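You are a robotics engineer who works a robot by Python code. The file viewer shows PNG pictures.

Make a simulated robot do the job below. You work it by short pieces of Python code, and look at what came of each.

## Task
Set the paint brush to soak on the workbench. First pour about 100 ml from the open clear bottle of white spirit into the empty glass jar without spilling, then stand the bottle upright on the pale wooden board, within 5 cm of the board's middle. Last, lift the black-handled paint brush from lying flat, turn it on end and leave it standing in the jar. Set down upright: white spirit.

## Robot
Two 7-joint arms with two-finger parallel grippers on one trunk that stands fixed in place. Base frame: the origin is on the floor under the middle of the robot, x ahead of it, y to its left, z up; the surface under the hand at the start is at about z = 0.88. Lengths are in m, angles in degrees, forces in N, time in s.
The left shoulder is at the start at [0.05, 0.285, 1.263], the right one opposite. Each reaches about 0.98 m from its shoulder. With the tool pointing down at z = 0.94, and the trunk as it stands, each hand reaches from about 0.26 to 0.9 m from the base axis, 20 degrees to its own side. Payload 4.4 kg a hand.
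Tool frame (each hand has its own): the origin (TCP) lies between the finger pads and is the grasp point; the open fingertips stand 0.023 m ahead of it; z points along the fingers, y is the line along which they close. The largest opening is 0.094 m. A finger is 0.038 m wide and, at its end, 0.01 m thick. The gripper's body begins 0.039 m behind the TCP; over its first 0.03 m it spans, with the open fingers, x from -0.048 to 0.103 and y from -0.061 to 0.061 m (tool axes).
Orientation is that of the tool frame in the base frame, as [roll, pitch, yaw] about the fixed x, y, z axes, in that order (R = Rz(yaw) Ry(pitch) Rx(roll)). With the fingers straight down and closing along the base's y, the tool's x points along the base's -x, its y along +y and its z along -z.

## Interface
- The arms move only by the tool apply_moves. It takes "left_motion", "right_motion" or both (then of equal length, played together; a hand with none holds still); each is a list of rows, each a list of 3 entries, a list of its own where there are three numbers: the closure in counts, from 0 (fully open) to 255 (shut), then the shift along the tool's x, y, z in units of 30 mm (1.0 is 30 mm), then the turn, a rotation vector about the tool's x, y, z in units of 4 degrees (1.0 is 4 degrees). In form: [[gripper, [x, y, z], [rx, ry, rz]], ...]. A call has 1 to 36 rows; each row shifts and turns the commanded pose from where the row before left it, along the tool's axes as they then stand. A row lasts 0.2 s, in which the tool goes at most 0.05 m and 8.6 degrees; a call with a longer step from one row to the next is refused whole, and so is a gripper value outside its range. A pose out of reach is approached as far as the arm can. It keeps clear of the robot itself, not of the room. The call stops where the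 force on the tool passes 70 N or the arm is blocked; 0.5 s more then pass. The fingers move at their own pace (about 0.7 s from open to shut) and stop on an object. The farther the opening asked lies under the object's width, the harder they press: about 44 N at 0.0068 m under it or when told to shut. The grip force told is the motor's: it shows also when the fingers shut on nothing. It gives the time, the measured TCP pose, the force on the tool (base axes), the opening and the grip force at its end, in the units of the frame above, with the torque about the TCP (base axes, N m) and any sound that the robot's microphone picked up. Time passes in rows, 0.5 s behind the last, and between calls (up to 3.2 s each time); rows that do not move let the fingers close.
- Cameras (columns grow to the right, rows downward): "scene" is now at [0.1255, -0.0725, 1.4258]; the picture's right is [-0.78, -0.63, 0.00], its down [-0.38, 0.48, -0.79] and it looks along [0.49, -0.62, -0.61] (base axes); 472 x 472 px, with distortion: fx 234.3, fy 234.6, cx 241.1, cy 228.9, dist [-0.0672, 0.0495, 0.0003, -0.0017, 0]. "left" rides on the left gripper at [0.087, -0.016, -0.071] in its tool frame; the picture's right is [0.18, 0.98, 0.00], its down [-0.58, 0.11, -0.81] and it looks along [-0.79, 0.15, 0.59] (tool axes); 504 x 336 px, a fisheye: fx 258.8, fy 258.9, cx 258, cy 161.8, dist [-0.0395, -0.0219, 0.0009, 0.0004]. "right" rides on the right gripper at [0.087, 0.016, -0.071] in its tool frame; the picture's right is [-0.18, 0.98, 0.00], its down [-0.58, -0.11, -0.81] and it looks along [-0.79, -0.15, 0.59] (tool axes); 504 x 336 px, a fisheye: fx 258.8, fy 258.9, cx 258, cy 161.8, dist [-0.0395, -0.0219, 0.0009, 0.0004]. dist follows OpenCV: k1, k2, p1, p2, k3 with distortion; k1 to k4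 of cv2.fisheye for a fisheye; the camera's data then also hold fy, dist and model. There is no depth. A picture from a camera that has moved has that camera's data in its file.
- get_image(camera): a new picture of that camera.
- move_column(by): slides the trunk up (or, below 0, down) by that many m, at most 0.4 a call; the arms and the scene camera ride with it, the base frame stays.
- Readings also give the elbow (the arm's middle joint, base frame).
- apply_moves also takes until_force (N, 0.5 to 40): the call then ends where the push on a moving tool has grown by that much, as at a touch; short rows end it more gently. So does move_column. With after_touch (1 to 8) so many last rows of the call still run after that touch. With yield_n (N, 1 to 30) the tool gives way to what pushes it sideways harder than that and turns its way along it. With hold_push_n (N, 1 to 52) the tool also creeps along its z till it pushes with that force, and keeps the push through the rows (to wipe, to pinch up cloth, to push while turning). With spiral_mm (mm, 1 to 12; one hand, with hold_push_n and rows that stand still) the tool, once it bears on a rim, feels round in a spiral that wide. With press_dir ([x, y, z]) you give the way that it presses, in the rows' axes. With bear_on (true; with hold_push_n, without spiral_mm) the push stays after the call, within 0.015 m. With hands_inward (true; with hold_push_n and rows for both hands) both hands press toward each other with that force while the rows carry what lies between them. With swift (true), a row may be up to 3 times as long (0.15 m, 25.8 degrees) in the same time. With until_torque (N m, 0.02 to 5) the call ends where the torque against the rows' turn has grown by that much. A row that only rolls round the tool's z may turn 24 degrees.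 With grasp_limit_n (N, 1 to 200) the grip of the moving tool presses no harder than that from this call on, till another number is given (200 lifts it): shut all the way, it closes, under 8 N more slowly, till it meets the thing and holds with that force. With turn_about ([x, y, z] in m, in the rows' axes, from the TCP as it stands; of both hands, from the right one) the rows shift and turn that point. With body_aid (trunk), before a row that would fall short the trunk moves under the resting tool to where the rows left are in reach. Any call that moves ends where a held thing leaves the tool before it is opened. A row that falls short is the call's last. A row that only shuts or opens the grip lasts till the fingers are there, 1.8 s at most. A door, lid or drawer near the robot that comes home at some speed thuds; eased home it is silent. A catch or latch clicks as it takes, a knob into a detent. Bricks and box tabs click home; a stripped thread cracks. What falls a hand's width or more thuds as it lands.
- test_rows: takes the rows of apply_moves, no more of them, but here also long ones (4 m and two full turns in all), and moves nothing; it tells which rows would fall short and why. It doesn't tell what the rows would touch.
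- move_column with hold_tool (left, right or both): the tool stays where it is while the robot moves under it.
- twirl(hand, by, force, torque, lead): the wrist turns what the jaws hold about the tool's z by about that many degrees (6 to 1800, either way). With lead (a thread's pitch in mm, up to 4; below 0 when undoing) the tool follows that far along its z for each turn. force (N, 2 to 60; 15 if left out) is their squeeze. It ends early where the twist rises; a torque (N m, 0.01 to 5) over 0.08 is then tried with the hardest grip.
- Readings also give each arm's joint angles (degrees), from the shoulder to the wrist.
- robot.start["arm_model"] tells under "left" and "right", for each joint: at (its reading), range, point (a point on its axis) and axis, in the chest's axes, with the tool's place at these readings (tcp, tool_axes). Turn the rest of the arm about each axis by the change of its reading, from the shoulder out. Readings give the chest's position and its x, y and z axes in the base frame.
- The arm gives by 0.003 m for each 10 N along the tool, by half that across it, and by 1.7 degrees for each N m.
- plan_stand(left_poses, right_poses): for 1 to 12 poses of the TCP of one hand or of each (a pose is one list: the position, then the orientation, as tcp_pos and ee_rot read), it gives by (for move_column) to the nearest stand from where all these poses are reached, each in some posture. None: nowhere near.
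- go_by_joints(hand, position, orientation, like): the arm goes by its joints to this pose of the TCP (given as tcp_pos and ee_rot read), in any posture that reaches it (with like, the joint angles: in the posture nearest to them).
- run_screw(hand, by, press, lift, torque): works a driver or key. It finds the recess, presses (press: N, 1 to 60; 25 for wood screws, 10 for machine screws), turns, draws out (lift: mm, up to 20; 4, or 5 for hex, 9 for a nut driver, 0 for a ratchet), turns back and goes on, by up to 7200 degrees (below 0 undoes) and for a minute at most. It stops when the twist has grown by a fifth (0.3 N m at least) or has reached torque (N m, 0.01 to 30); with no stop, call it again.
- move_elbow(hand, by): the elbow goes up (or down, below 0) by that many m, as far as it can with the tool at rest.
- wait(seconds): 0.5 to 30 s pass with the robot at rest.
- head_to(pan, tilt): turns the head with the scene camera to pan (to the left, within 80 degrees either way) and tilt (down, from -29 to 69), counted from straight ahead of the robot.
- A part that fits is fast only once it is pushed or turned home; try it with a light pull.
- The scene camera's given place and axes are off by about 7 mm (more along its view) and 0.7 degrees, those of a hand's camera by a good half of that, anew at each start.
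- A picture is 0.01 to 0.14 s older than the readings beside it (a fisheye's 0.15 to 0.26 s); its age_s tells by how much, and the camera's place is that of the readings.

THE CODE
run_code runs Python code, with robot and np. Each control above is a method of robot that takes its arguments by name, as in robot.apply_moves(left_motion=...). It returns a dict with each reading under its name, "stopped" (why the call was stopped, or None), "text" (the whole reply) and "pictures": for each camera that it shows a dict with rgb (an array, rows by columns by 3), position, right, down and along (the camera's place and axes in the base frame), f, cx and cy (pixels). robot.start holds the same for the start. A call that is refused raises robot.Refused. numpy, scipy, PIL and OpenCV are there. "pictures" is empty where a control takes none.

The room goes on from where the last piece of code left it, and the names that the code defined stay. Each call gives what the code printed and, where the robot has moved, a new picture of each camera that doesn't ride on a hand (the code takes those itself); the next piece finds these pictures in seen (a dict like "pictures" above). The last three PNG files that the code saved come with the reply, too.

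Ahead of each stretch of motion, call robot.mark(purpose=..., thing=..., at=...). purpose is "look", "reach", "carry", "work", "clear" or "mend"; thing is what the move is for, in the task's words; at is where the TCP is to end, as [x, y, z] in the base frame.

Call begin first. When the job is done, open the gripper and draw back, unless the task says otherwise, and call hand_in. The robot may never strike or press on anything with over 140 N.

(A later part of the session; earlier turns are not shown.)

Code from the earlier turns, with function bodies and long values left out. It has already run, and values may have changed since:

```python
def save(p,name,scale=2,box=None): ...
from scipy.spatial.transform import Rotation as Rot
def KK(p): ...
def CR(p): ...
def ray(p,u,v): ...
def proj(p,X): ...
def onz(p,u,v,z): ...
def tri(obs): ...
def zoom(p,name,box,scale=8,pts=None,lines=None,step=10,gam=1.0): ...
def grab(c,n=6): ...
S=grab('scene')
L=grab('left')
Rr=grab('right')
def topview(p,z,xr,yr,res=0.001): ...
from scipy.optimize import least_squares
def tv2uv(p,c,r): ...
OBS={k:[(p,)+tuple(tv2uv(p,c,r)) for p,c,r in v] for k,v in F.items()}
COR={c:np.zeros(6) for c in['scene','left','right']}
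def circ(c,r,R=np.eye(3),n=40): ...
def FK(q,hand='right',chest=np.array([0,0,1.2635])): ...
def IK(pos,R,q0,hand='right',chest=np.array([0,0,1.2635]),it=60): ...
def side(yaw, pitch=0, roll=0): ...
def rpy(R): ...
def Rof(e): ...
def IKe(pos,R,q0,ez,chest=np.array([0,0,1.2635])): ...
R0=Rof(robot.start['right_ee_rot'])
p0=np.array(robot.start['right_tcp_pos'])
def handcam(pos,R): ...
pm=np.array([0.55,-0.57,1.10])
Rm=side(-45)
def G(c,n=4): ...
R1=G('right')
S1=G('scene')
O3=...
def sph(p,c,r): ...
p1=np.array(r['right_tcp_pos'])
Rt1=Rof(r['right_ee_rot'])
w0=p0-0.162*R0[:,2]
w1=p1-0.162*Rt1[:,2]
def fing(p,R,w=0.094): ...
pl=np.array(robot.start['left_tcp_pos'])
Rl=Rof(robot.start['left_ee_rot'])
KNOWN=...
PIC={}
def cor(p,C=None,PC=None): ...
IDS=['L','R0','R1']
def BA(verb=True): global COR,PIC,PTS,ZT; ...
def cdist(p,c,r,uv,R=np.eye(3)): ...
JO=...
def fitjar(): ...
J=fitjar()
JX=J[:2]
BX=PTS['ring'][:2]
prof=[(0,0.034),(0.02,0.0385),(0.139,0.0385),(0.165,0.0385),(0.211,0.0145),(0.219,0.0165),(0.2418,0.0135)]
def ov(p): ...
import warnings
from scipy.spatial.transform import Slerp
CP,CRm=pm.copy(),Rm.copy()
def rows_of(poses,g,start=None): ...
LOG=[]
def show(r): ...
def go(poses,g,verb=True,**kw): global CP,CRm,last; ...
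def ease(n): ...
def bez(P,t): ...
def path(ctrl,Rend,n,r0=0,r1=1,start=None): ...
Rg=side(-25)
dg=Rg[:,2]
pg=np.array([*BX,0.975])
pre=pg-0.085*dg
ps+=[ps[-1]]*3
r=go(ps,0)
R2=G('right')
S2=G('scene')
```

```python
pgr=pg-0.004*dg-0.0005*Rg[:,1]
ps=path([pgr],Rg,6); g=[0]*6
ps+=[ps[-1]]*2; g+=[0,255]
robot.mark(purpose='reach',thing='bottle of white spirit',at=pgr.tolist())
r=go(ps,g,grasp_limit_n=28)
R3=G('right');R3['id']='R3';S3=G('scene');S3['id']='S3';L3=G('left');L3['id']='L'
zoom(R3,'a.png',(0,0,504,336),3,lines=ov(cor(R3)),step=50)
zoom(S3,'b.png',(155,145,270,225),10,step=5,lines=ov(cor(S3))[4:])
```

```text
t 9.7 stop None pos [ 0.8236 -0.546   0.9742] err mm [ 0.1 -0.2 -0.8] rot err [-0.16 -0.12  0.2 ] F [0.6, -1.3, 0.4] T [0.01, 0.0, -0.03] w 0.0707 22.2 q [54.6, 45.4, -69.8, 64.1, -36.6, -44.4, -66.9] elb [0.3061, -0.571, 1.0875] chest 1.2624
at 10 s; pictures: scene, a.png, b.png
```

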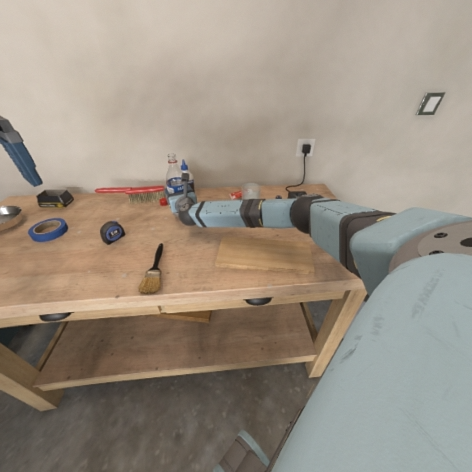

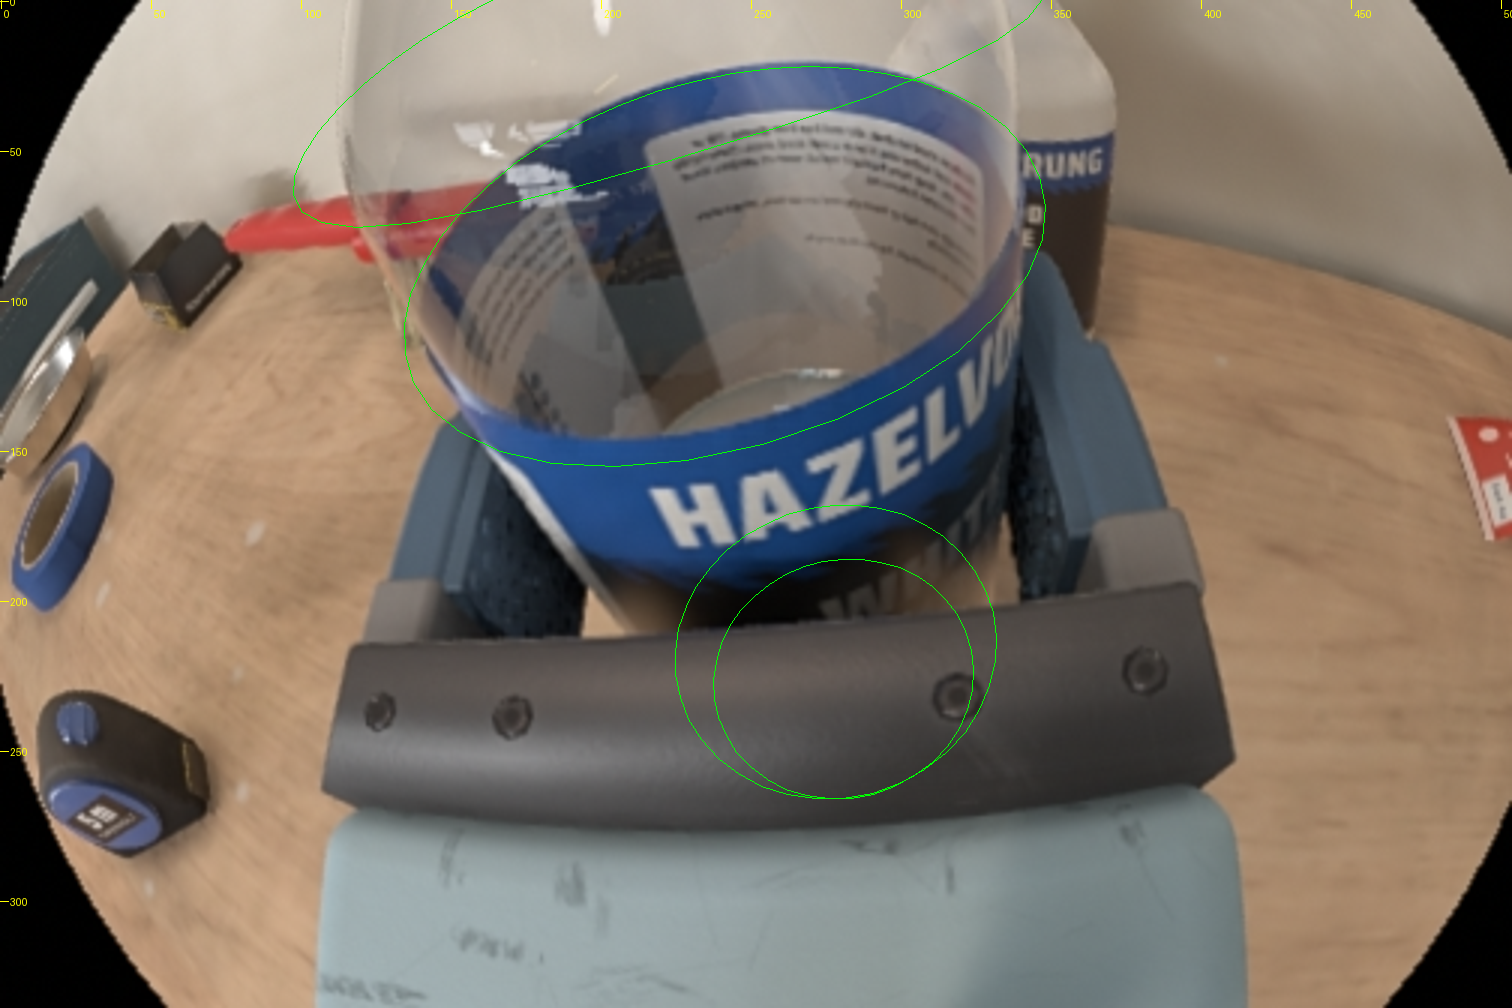

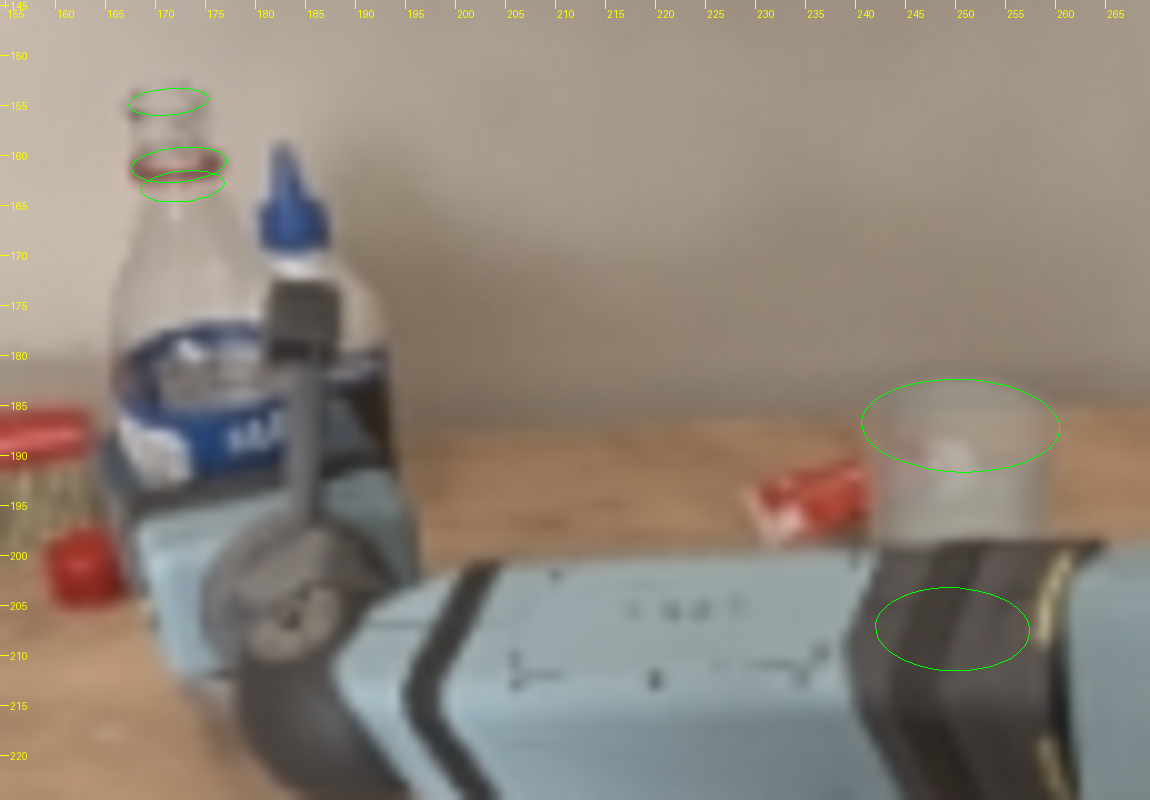

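```python
lab=np.array([(800,62),(700,74),(600,117),(520,165),(450,225),(422,280),(425,345),(470,410),(540,435),(620,439),(700,432),(800,404),(900,355),(960,305),(1005,240),(1012,180),(985,125),(940,88),(870,66)])/3-.5
liq=np.array([(663,428),(690,405),(722,389),(760,375),(800,370),(845,373)])/3-.5
c3=cor(R3)
for rad in (0.0365,0.037,0.0375):
    s=least_squares(lambda x:cdist(c3,x,rad,lab),[*BX,1.02],x_scale=.01);cl=s.x
    s2=least_squares(lambda x:cdist(c3,[cl[0],cl[1],x[0]],rad-.001,liq),[0.955],x_scale=.01)
    print(rad,cl,Rg.T@(cl-CP),np.abs(s.fun).max(),'liq h',s2.x-ZT,s2.fun.round(1))
rad=0.037;cl=least_squares(lambda x:cdist(c3,x,rad,lab),[*BX,1.02],x_scale=.01).x
hl=least_squares(lambda x:cdist(c3,[cl[0],cl[1],x[0]],rad-.001,liq),[0.955],x_scale=.01).x[0]
zoom(R3,'a.png',(100,0,380,200),5,lines=[proj(c3,circ(cl,rad,n=100)),proj(c3,circ([cl[0],cl[1],hl],rad-.001,n=100))])
# volume model
hs=np.linspace(0.002,0.242,481);dh=hs[1]-hs[0]
def rin(h,R=0.036): return np.interp(h,[0,0.008,0.160,0.211,0.242],[R-.004,R,R,0.0125,0.0120])
def vol(th,head=0,R=0.036):
    t=np.radians(th);rr=rin(hs,R)
    zl=0.242*np.cos(t)-rr[-1]*np.sin(t)+head
    d=np.clip((zl-hs*np.cos(t))/np.sin(t)/rr,-1,1)
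    return (rr**2*(np.pi/2+np.arcsin(d)+d*np.sqrt(1-d*d))).sum()*dh*1e6
V0=(np.pi*rin(hs)**2)[hs<hl-ZT].sum()*dh*1e6;print('V0',V0,'cap',(np.pi*rin(hs)**2).sum()*dh*1e6)
for th in range(76,96): print(th,[round(vol(th,h)) for h in(0,.002,.004,.006)])
```

```text
0.0365 [ 0.828  -0.5478  1.0193] [ 0.0443 -0.0001  0.0048] 2.574402128626493 liq h [0.0731] [ 0.1  0.7  0.2  0.4 -0.3 -1.1]
0.037 [ 0.829  -0.548   1.0186] [ 0.0436 -0.0004  0.0059] 2.5744018419146655 liq h [0.0716] [ 0.1  0.7  0.2  0.4 -0.3 -1.1]
0.0375 [ 0.8301 -0.5482  1.018 ] [ 0.043  -0.0006  0.0069] 2.5744018626554532 liq h [0.07] [ 0.1  0.7  0.2  0.4 -0.3 -1.1]
V0 282.86370109162203 cap 758.4985821476822
76 [636, 654, 670, 686]
77 [618, 638, 656, 673]
78 [597, 619, 639, 658]
79 [572, 596, 618, 639]
80 [544, 569, 594, 617]
81 [513, 540, 566, 591]
82 [481, 508, 535, 562]
83 [448, 476, 503, 531]
84 [414, 442, 470, 498]
85 [380, 408, 436, 465]
86 [345, 373, 402, 431]
87 [311, 339, 367, 396]
88 [276, 304, 333, 361]
89 [243, 270, 298, 327]
90 [210, 236, 264, 292]
91 [178, 204, 231, 258]
92 [147, 172, 198, 225]
93 [119, 142, 167, 193]
94 [92, 114, 137, 162]
95 [68, 88, 110, 133]
at 10 s; pictures: a.png
```

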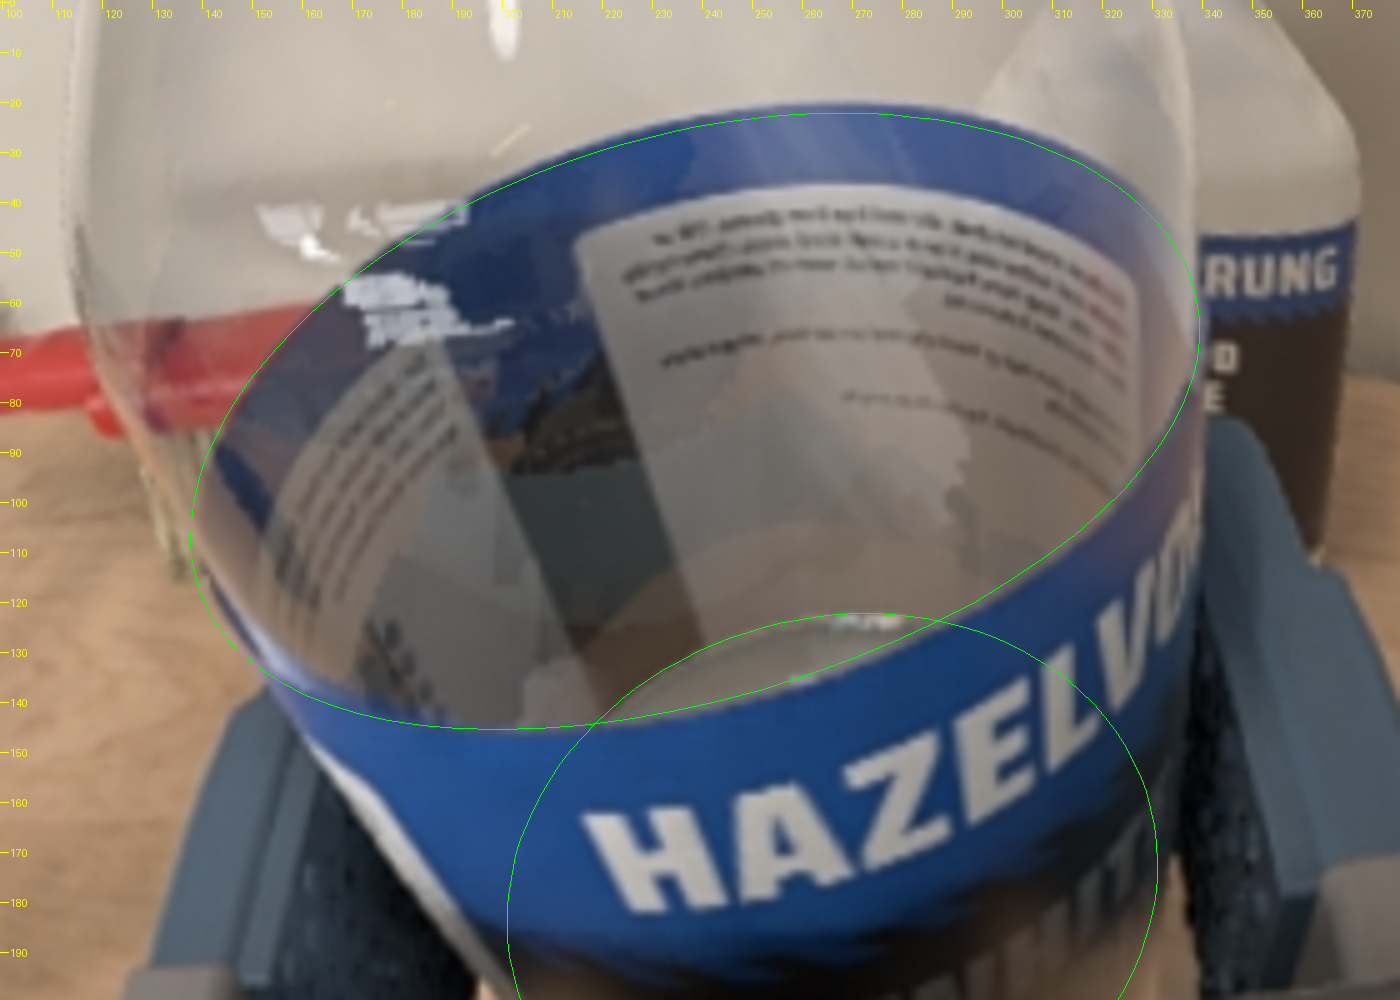

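```python
YAW=-30
BT=np.array([ZT-0.9746,-0.0004,0.0059])   # bottle base centre in the tool frame
lipT=BT+np.array([0.242,0.0125,0])
pd=side(YAW)[:,1]
lipW=np.array([*JX,J[2]+0.019])-0.008*pd
pp=lipW-side(YAW,0,90)@lipT; print(pp)
ss=lambda t:(lambda t:t*t*(3-2*t))(np.clip(t,0,1))
N=26;ps=[]
for i in range(1,N+1):
    t=ss(i/16); p=bez([CP,CP+[0,0,0.05],pp+[0.04,0.03,0.015],pp],t)
    ps.append((p,side(-25+(YAW+25)*t,0,82*ss((i-5)/(N-5)))))
ps+=[ps[-1]]*8
print(robot.test_rows(right_motion=rows_of(ps,255))['text'])
robot.mark(purpose='carry',thing='bottle of white spirit',at=pp.tolist())
r=go(ps,255);print(r.get('right_mean force'),r.get('left_mean force'))
R4=G('right');R4['id']='R4';S4=G('scene');S4['id']='S4';L4=G('left');L4['id']='L'
prof=[(0,0.033),(0.025,0.037),(0.139,0.037),(0.160,0.037),(0.211,0.014),(0.219,0.0165),(0.2418,0.0135)]
def bot(p,P=None,R=None,sel=None):
    P=CP if P is None else P;R=CRm if R is None else R
    Rb=R[:,[1,2,0]]
    return [proj(p,circ(P+R@(BT+[h,0,0]),r_,Rb,n=80)) for i,(h,r_) in enumerate(prof) if sel is None or i in sel]
def jar(p): return [proj(p,circ([*JX,z],r_)) for z,r_ in [(ZT,J[4]),(J[2],J[3])]]
zoom(R4,'a.png',(0,0,504,336),3,step=50)
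zoom(S4,'b.png',(180,145,290,225),11,step=5,lines=bot(cor(S4),sel=[5,6])+jar(cor(S4)))
zoom(L4,'c.png',(0,0,140,130),7,lines=bot(cor(L4),sel=[0,2,6])+jar(cor(L4)))
```

```text
[ 0.7083 -0.623   1.0071]
every row is in reach
t 16.6 stop None pos [ 0.709  -0.6233  1.0051] err mm [ 0.7 -0.3 -2. ] rot err [-0.1  -0.17 -0.07] F [-0.2, -0.3, -2.3] T [0.0, 0.02, -0.01] w 0.0707 25.9 q [34.1, 59.6, -46.9, 84.8, -33.9, -47.9, 5.9] elb [0.188, -0.6389, 1.0866] chest 1.2631
[0.14, -0.01, -2.52] [-0.2, 0.1, -0.01]
at 17 s; pictures: scene, a.png, b.png, c.png
```

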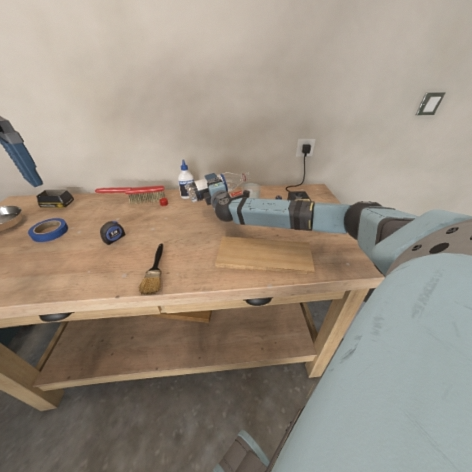

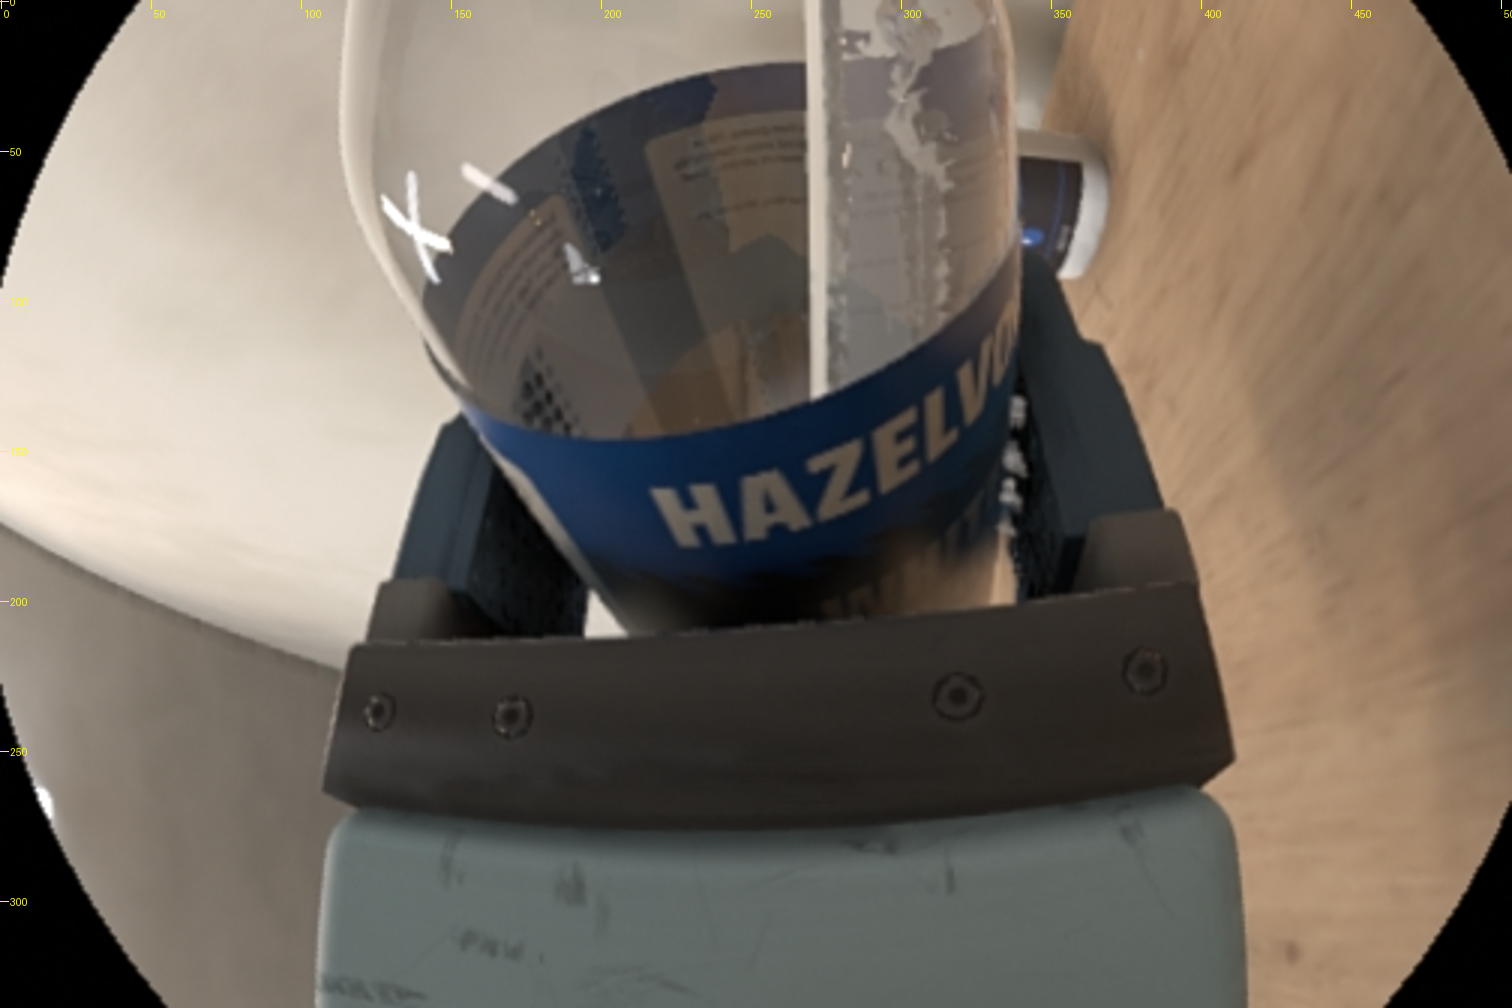

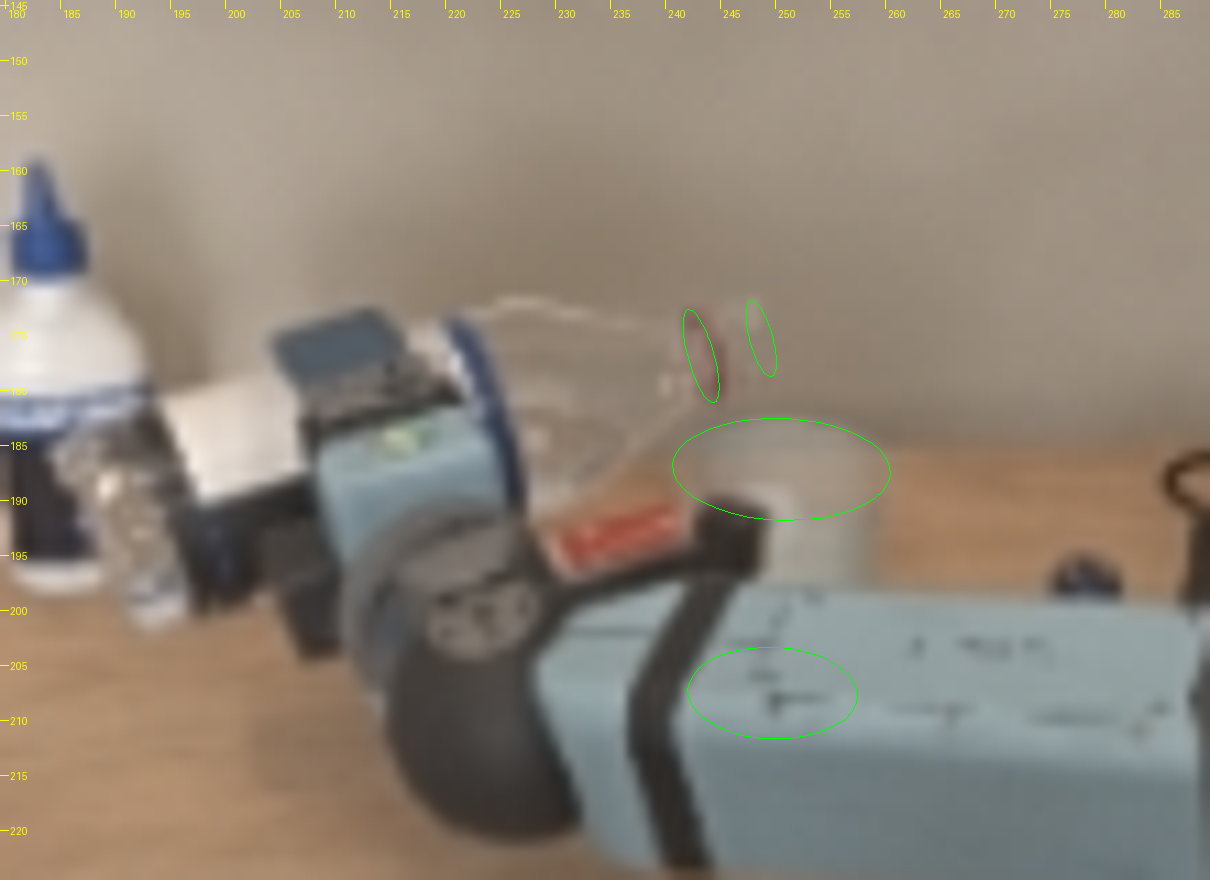

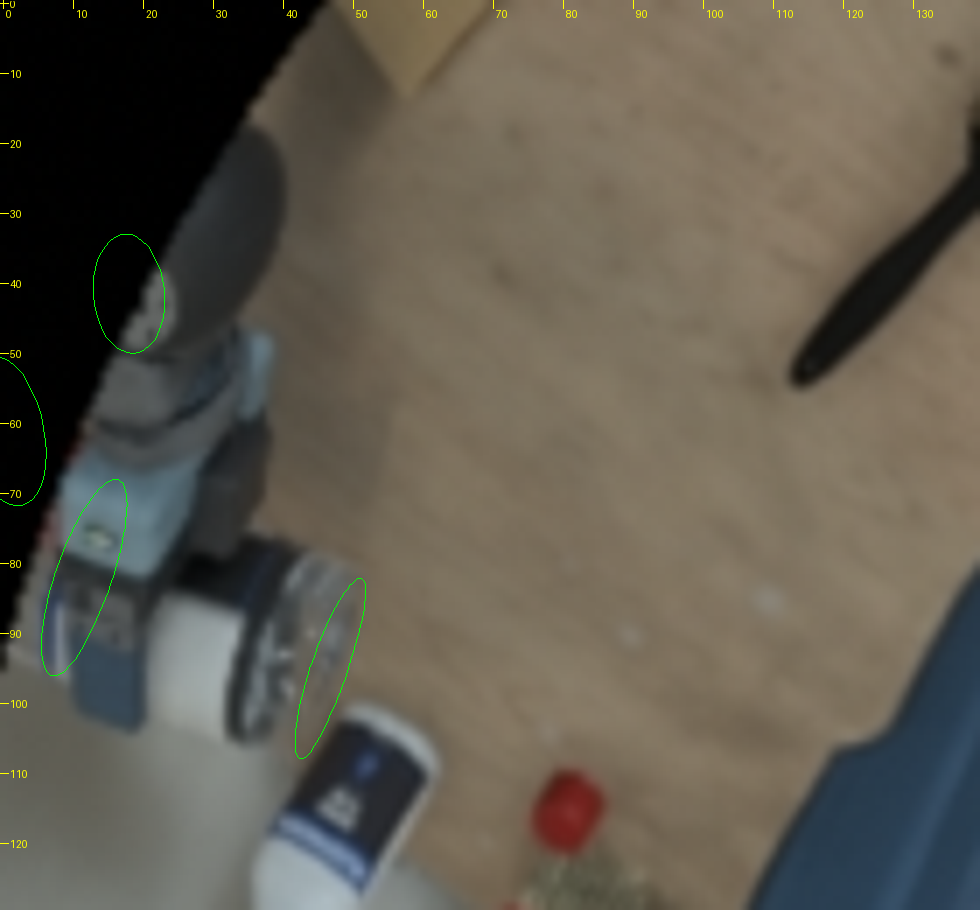

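```python
def volz(th,zl):
    t=np.radians(th);rr=rin(hs)
    d=np.clip((zl-hs*np.cos(t))/np.sin(t)/rr,-1,1)
    return (rr**2*(np.pi/2+np.arcsin(d)+d*np.sqrt(1-d*d))).sum()*dh*1e6
from scipy.optimize import brentq
# hand camera in the tool frame (from the grasp picture, same frame as BT)
camTool=dict(c3); camTool['position']=Rg.T@(c3['position']-pgr); camTool['right'],camTool['down'],camTool['along']=(Rg.T@CR(c3)).T
print(camTool['position'])
def lines(th,V):
    t=np.radians(th); zl=brentq(lambda z:volz(th,z)-V,-.1,.3)
    h=np.linspace(0.03,0.2,120); up=(zl-h*np.cos(t))/np.sin(t); ok=np.abs(up)<rin(h); h=h[ok];up=up[ok]; w=np.sqrt(rin(h)**2-up**2)
    return [proj(camTool,BT+np.stack([h,-up,s*w],1)) for s in(-1,1)]
def uat(th,V,vs=(10,50,100)):
    return [np.interp(vs,l[::-1,1],l[::-1,0]).round(1) for l in lines(th,V)]
for V in (260,270,283,300,320): print(V,uat(82,V))
for th,V in [(87,283),(88,276),(89,243),(90,210),(91,178),(91,190)]: print(th,V,uat(th,V))
g=R4['rgbf'].mean(2)
for v in(10,50,100): print(v,g[v-3:v+4,262:286].mean(0).round(0))
zoom(R4,'a.png',(220,0,350,150),8,step=5,lines=lines(82,283))
```

```text
[ 0.0901  0.0176 -0.0725]
260 [array([276.7, 278.2, 278.2]), array([268.6, 269.6, 270.5])]
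270 [array([272.7, 274.3, 274.8]), array([266.8, 268. , 269.1])]
283 [array([267.6, 269.2, 270.3]), array([264.4, 265.8, 267.3])]
300 [array([260.8, 262.5, 264.4]), array([261.4, 263.1, 264.9])]
320 [array([252.7, 254.4, 257.4]), array([257.9, 259.9, 262.2])]
87 283 [array([233. , 238.4, 248.2]), array([254.1, 260.5, 267.8])]
88 276 [array([229. , 235.1, 246.3]), array([253.4, 260.6, 269. ])]
89 243 [array([235.7, 242.5, 253.9]), array([257.1, 264.7, 273.5])]
90 210 [array([242.8, 250.1, 261.8]), array([260.9, 269. , 278.2])]
91 178 [array([249.9, 257.8, 269.6]), array([264.7, 273.3, 282.8])]
91 190 [array([244.7, 252.7, 265.1]), array([262.6, 271.3, 281.2])]
10 [143. 143. 142. 141. 139. 139. 164. 202. 204. 202. 202. 178. 145. 125. 116. 114. 117. 126. 141. 149. 137. 136. 139. 141.]
50 [ 73.  73.  74.  73.  71.  71.  94. 154. 197. 198. 195. 194. 185. 162. 129. 114. 111. 111. 118. 146. 160. 140. 119. 118.]
100 [ 63.  65.  66.  65.  64.  62.  59.  85. 165. 192. 196. 196. 195. 165. 134. 125. 118. 118. 123. 127. 118. 114. 114. 113.]
at 17 s; pictures: a.png
```

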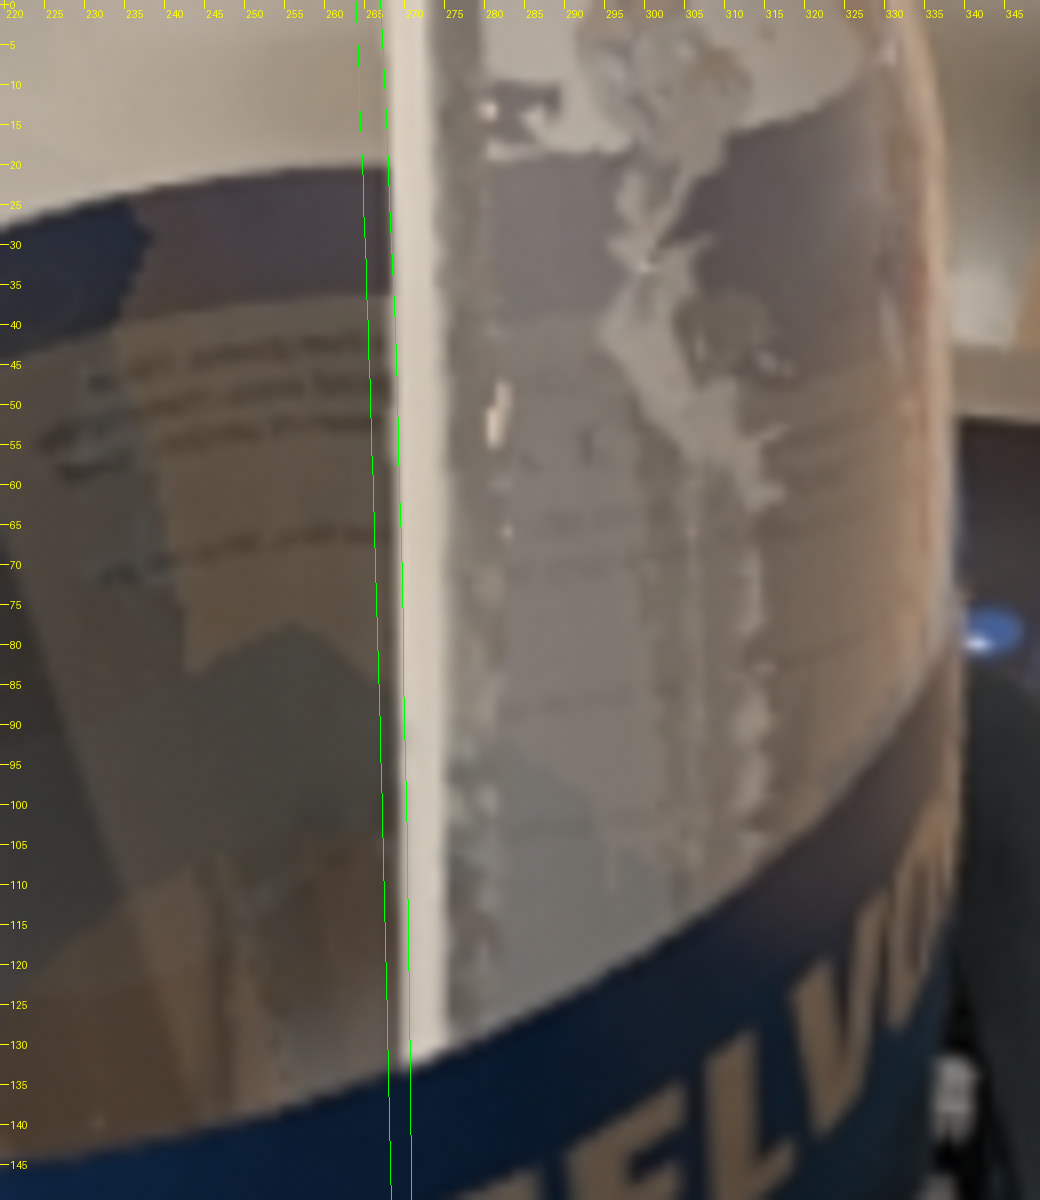

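```python
def pourpose(th):
    R=side(YAW,0,th)
    return (pp.copy() if th<=89 else pp+(side(YAW,0,89)-R)@lipT, R)
ths=[82.6,83.8,85.2,86.4,87.3,87.9,88.4,88.8,89.2,89.5,89.8,90.0,90.2]+[90.2]*8
robot.mark(purpose='work',thing='pour white spirit into the glass jar',at=pp.tolist())
r=go([pourpose(t) for t in ths],255);print(r.get('right_mean force'),r.get('left_mean force'))
R5=G('right',1);S5=G('scene',2)
g=R5['rgbf'].mean(2)
for v in(10,50,100): print(v,g[v-3:v+4,230:290].mean(0).round(0))
for V in (170,190,210,230,250): print(V,uat(90.2,V))
zoom(R5,'a.png',(200,0,350,150),7,step=5)
zoom(S5,'b.png',(180,145,290,225),11,step=5)
```

```text
t 20.9 stop None pos [ 0.7069 -0.6234  1.0094] err mm [-1.3 -0.2 -0.8] rot err [-0.05 -0.09 -0.1 ] F [0.7, -0.2, -3.3] T [0.02, 0.01, 0.03] w 0.0707 26.0 q [32.7, 59.1, -44.3, 85.1, -33.6, -47.3, 12.4] elb [0.1887, -0.6385, 1.0792] chest 1.2631
[0.08, -0.02, -2.59] [0.38, 0.02, -0.23]
10 [165. 158. 158. 158. 159. 160. 161. 161. 162. 162. 162. 162. 162. 162. 162. 163. 162. 162. 162. 162. 162. 163. 163. 164. 163. 164. 163. 163. 164.
 164. 164. 164. 163. 163. 163. 161. 160. 159. 158. 156. 155. 153. 151. 148. 140. 132. 131. 126. 121. 119. 126. 136. 139. 130. 123. 121. 120. 118.
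 126. 159.]
50 [ 71.  67.  67.  66.  67.  73.  97. 133. 136. 118. 116. 118. 118. 117. 117. 117. 116. 117. 117. 118. 119. 118. 119. 119. 119. 118. 118. 118. 119.
 118. 117. 117. 117. 117. 116. 115. 114. 114. 114. 114. 115. 114. 114. 113. 113. 114. 114. 113. 112. 112. 113. 114. 117. 122. 124. 121. 116. 115.
 113. 114.]
100 [ 52.  58.  63.  65.  65.  64.  64.  64.  64.  64.  63.  62.  62.  62.  61.  61.  60.  59.  71. 104. 140. 141. 126. 116. 113. 114. 114. 115. 115.
 114. 114. 114. 114. 114. 114. 113. 112. 113. 113. 113. 112. 111. 112. 112. 112. 111. 112. 111. 111. 111. 111. 110. 110. 110. 110. 110. 109. 110.
 110. 109.]
170 [array([258.8, 266. , 275.9]), array([267.7, 275.4, 283.9])]
190 [array([250.1, 257.4, 268.4]), array([264., 272., 281.])]
210 [array([241.5, 249. , 260.9]), array([260.5, 268.8, 278.2])]
230 [array([233.2, 240.8, 253.7]), array([257.1, 265.7, 275.6])]
250 [array([225.1, 232.8, 246.5]), array([253.9, 262.8, 273.1])]
at 21 s; pictures: scene, a.png, b.png
```

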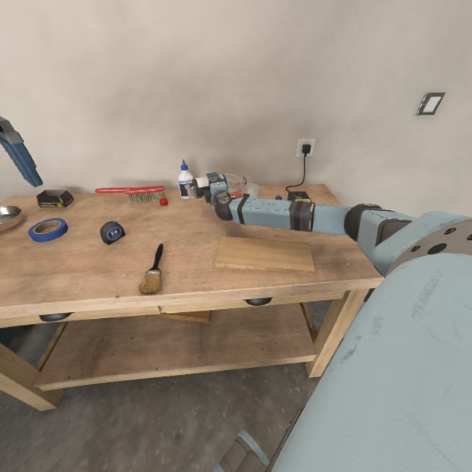

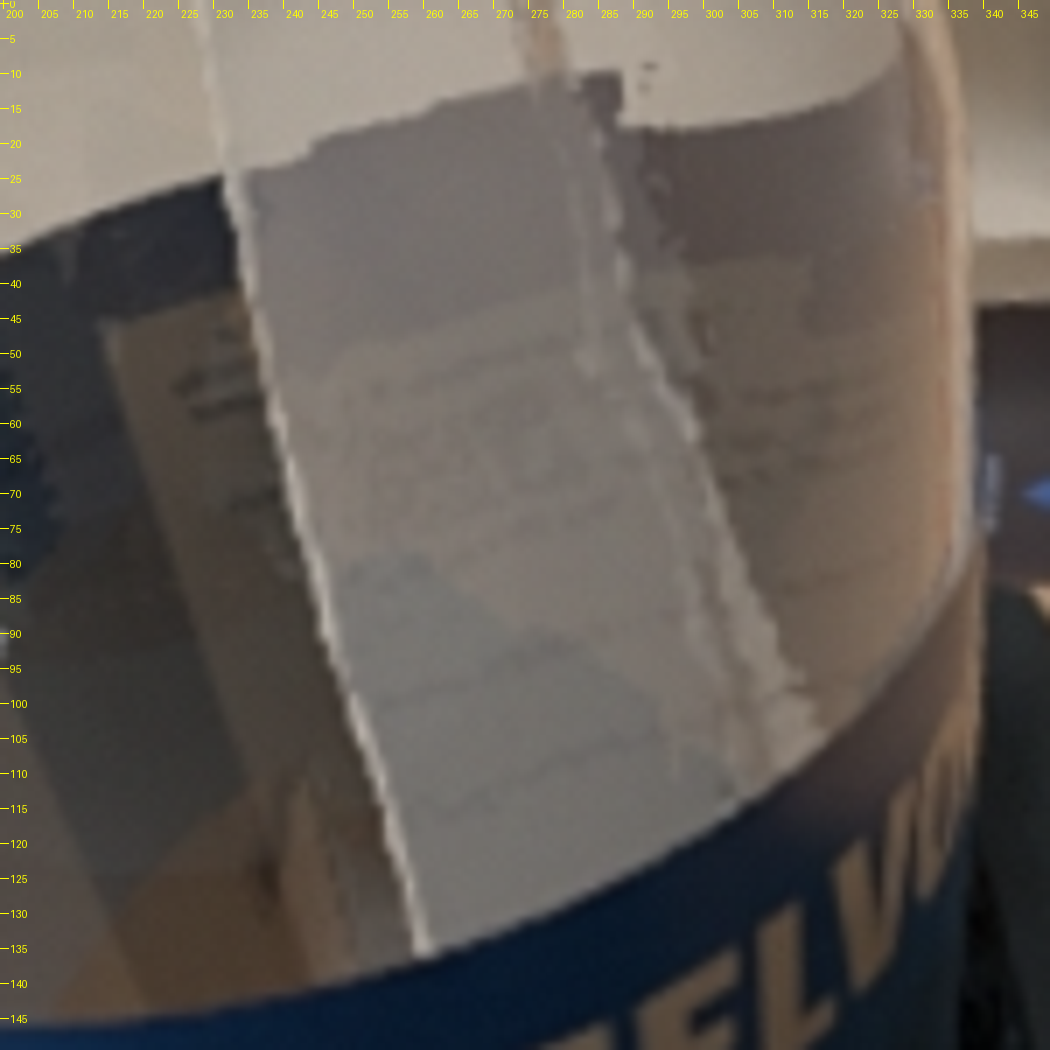

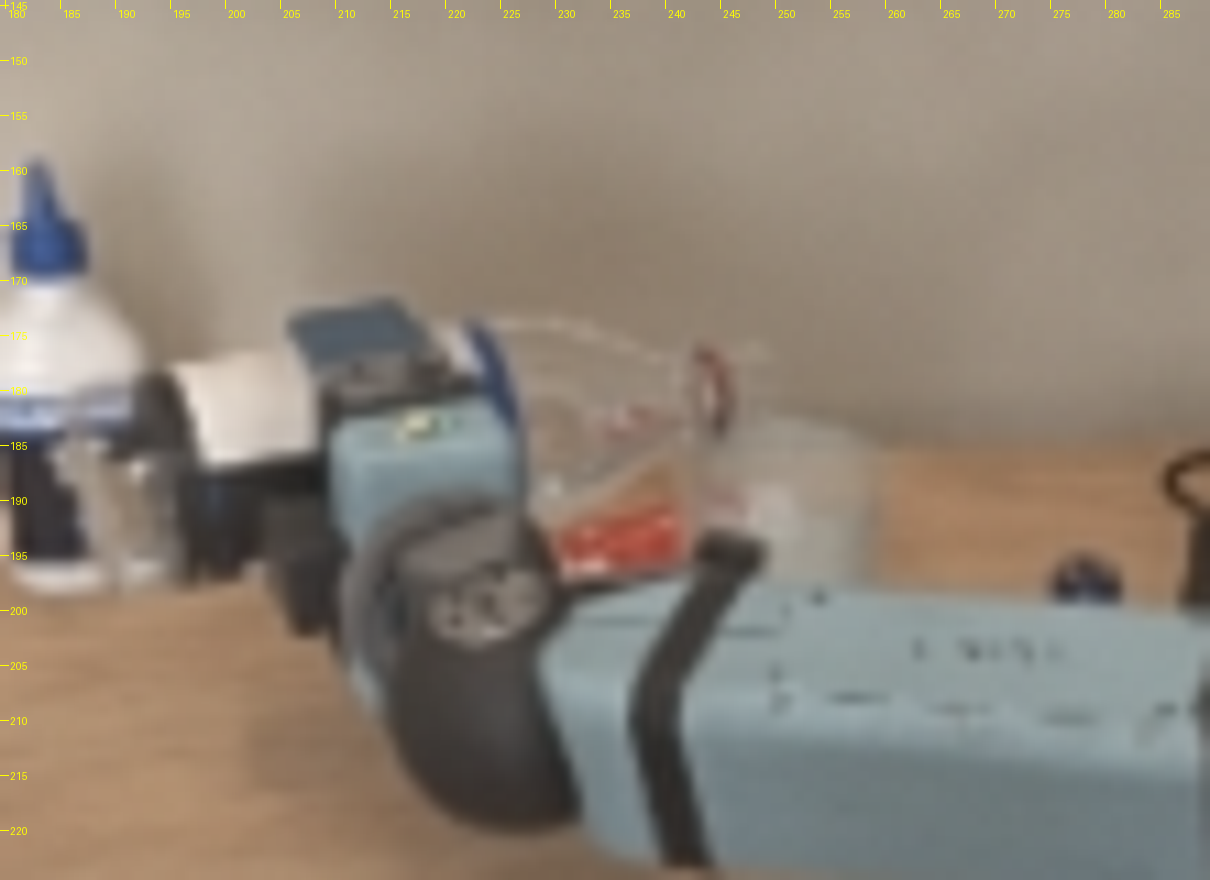

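```python
VS=(30,40,50,60,70,80,90,100,110)
def edges(p):
    g=p['rgb'][:,:,2].astype(float); out=[]
    for v in VS:
        a=g[v-1:v+2].mean(0); d=a[2:]-a[:-2]; u=215+np.argmax(d[214:300]); w=np.clip(d[u-3:u+2],0,None)
        out.append((w*np.arange(u-2,u+3)).sum()/w.sum())
    return np.array(out)
def gauge(p,th):
    e=edges(p); Vs=np.arange(120,320,20); U=np.array([np.minimum(*uat(th,V,VS)) for V in Vs])
    est=np.array([np.interp(e[i],U[::-1,i],Vs[::-1]) for i in range(len(VS))]); return np.median(est),est.round(0)
print(gauge(R4,82),gauge(R5,90.2))
R6=G('right',1);print(gauge(R6,90.2),R6['age_s'])
R6=G('right',1);print(gauge(R6,90.2))
S6=G('scene',6)
zoom(R6,'a.png',(0,0,504,336),2,step=50)
zoom(S6,'b.png',(225,165,275,205),20,step=5)
```

```text
(np.float64(266.16706956755263), array([264., 266., 265., 265., 266., 267., 267., 266., 267.])) (np.float64(242.4412811387901), array([242., 242., 241., 242., 244., 243., 246., 243., 242.]))
(np.float64(228.6098422821684), array([229., 229., 228., 229., 228., 229., 228., 228., 230.])) 0.24
(np.float64(229.3597168597169), array([229., 229., 228., 230., 229., 230., 230., 229., 231.]))
at 25 s; pictures: a.png, b.png
```

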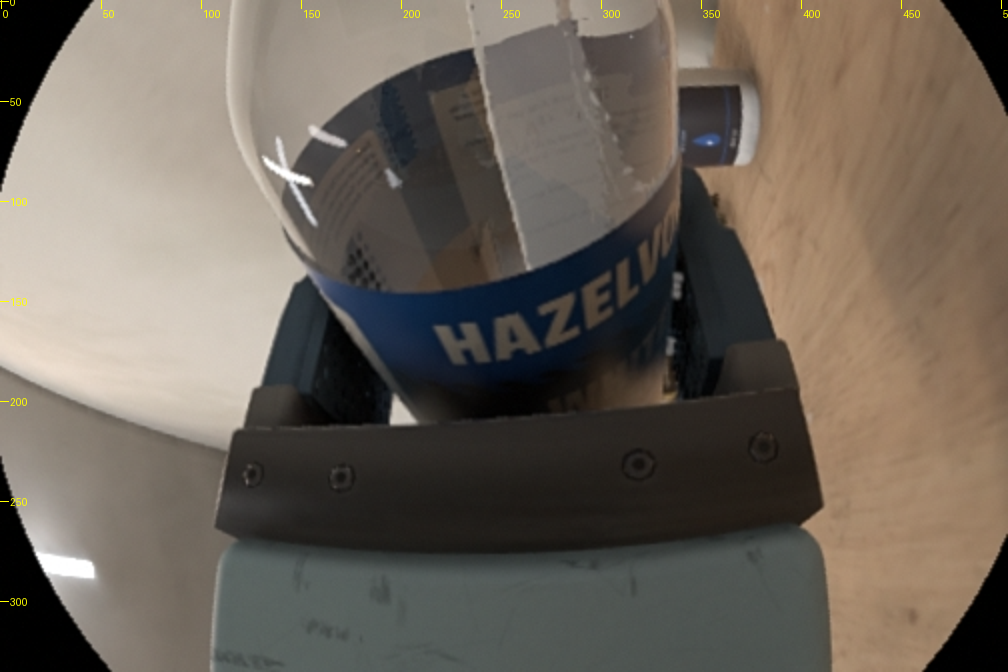

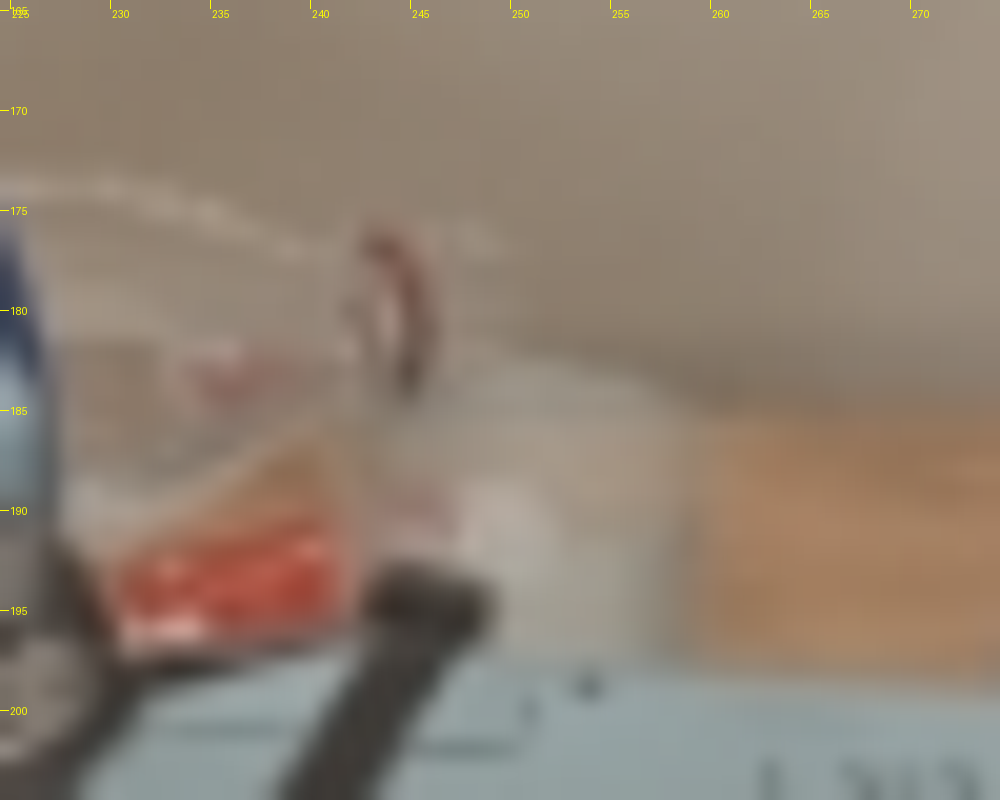

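```python
TH=92.4
ths=list(np.linspace(90.2,TH,9)[1:])
r=go([pourpose(t) for t in ths],255,verb=False)
hist=[]
for k in range(16):
    p=robot.get_image(camera='right')['pictures']['right']; V,e=gauge(p,TH); hist.append(p); print(r['time_s'],round(V,1),e)
    if V<173: break
    r=robot.wait(seconds=1.0 if V>185 else 0.5)
ths=[91.4,89.6,87.4,85.2,83.4,82.4,82]+[82]*8
r=go([pourpose(t) for t in ths],255);print(r.get('right_mean force'),r.get('left_mean force'))
R7=G('right',3);S7=G('scene',4);print(gauge(R7,82))
zoom(R7,'a.png',(220,0,350,150),7,step=5,lines=lines(82,167))
zoom(S7,'b.png',(180,145,290,225),11,step=5)
```

```text
30.7 213.0 [213. 212. 200. 212. 212. 215. 215. 216. 218.]
31.9 200.5 [198. 199. 199. 200. 200. 201. 202. 201. 202.]
33.1 186.6 [186. 186. 186. 187. 186. 187. 189. 187. 190.]
34.3 174.3 [174. 173. 173. 173. 174. 175. 174. 177. 180.]
35.0 173.3 [173. 172. 173. 173. 174. 174. 173. 175. 180.]
35.6 173.8 [172. 172. 173. 173. 174. 175. 174. 175. 180.]
36.3 168.1 [168. 168. 166. 168. 167. 171. 169. 169. 181.]
t 39.6 stop None pos [ 0.707  -0.623   1.0072] err mm [-1.3  0.   0.1] rot err [0.23 0.21 0.06] F [0.2, -0.3, -1.8] T [0.0, -0.01, 0.0] w 0.0705 25.7 q [34.5, 60.0, -47.4, 85.1, -32.8, -48.0, 5.6] elb [0.1866, -0.6419, 1.0862] chest 1.2627
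[-0.02, -0.05, -1.83] [-0.03, -0.07, 0.09]
(np.float64(179.41002949852495), array([179., 178., 179., 179., 180., 179., 180., 181., 179.]))
at 40 s; pictures: scene, a.png, b.png
```

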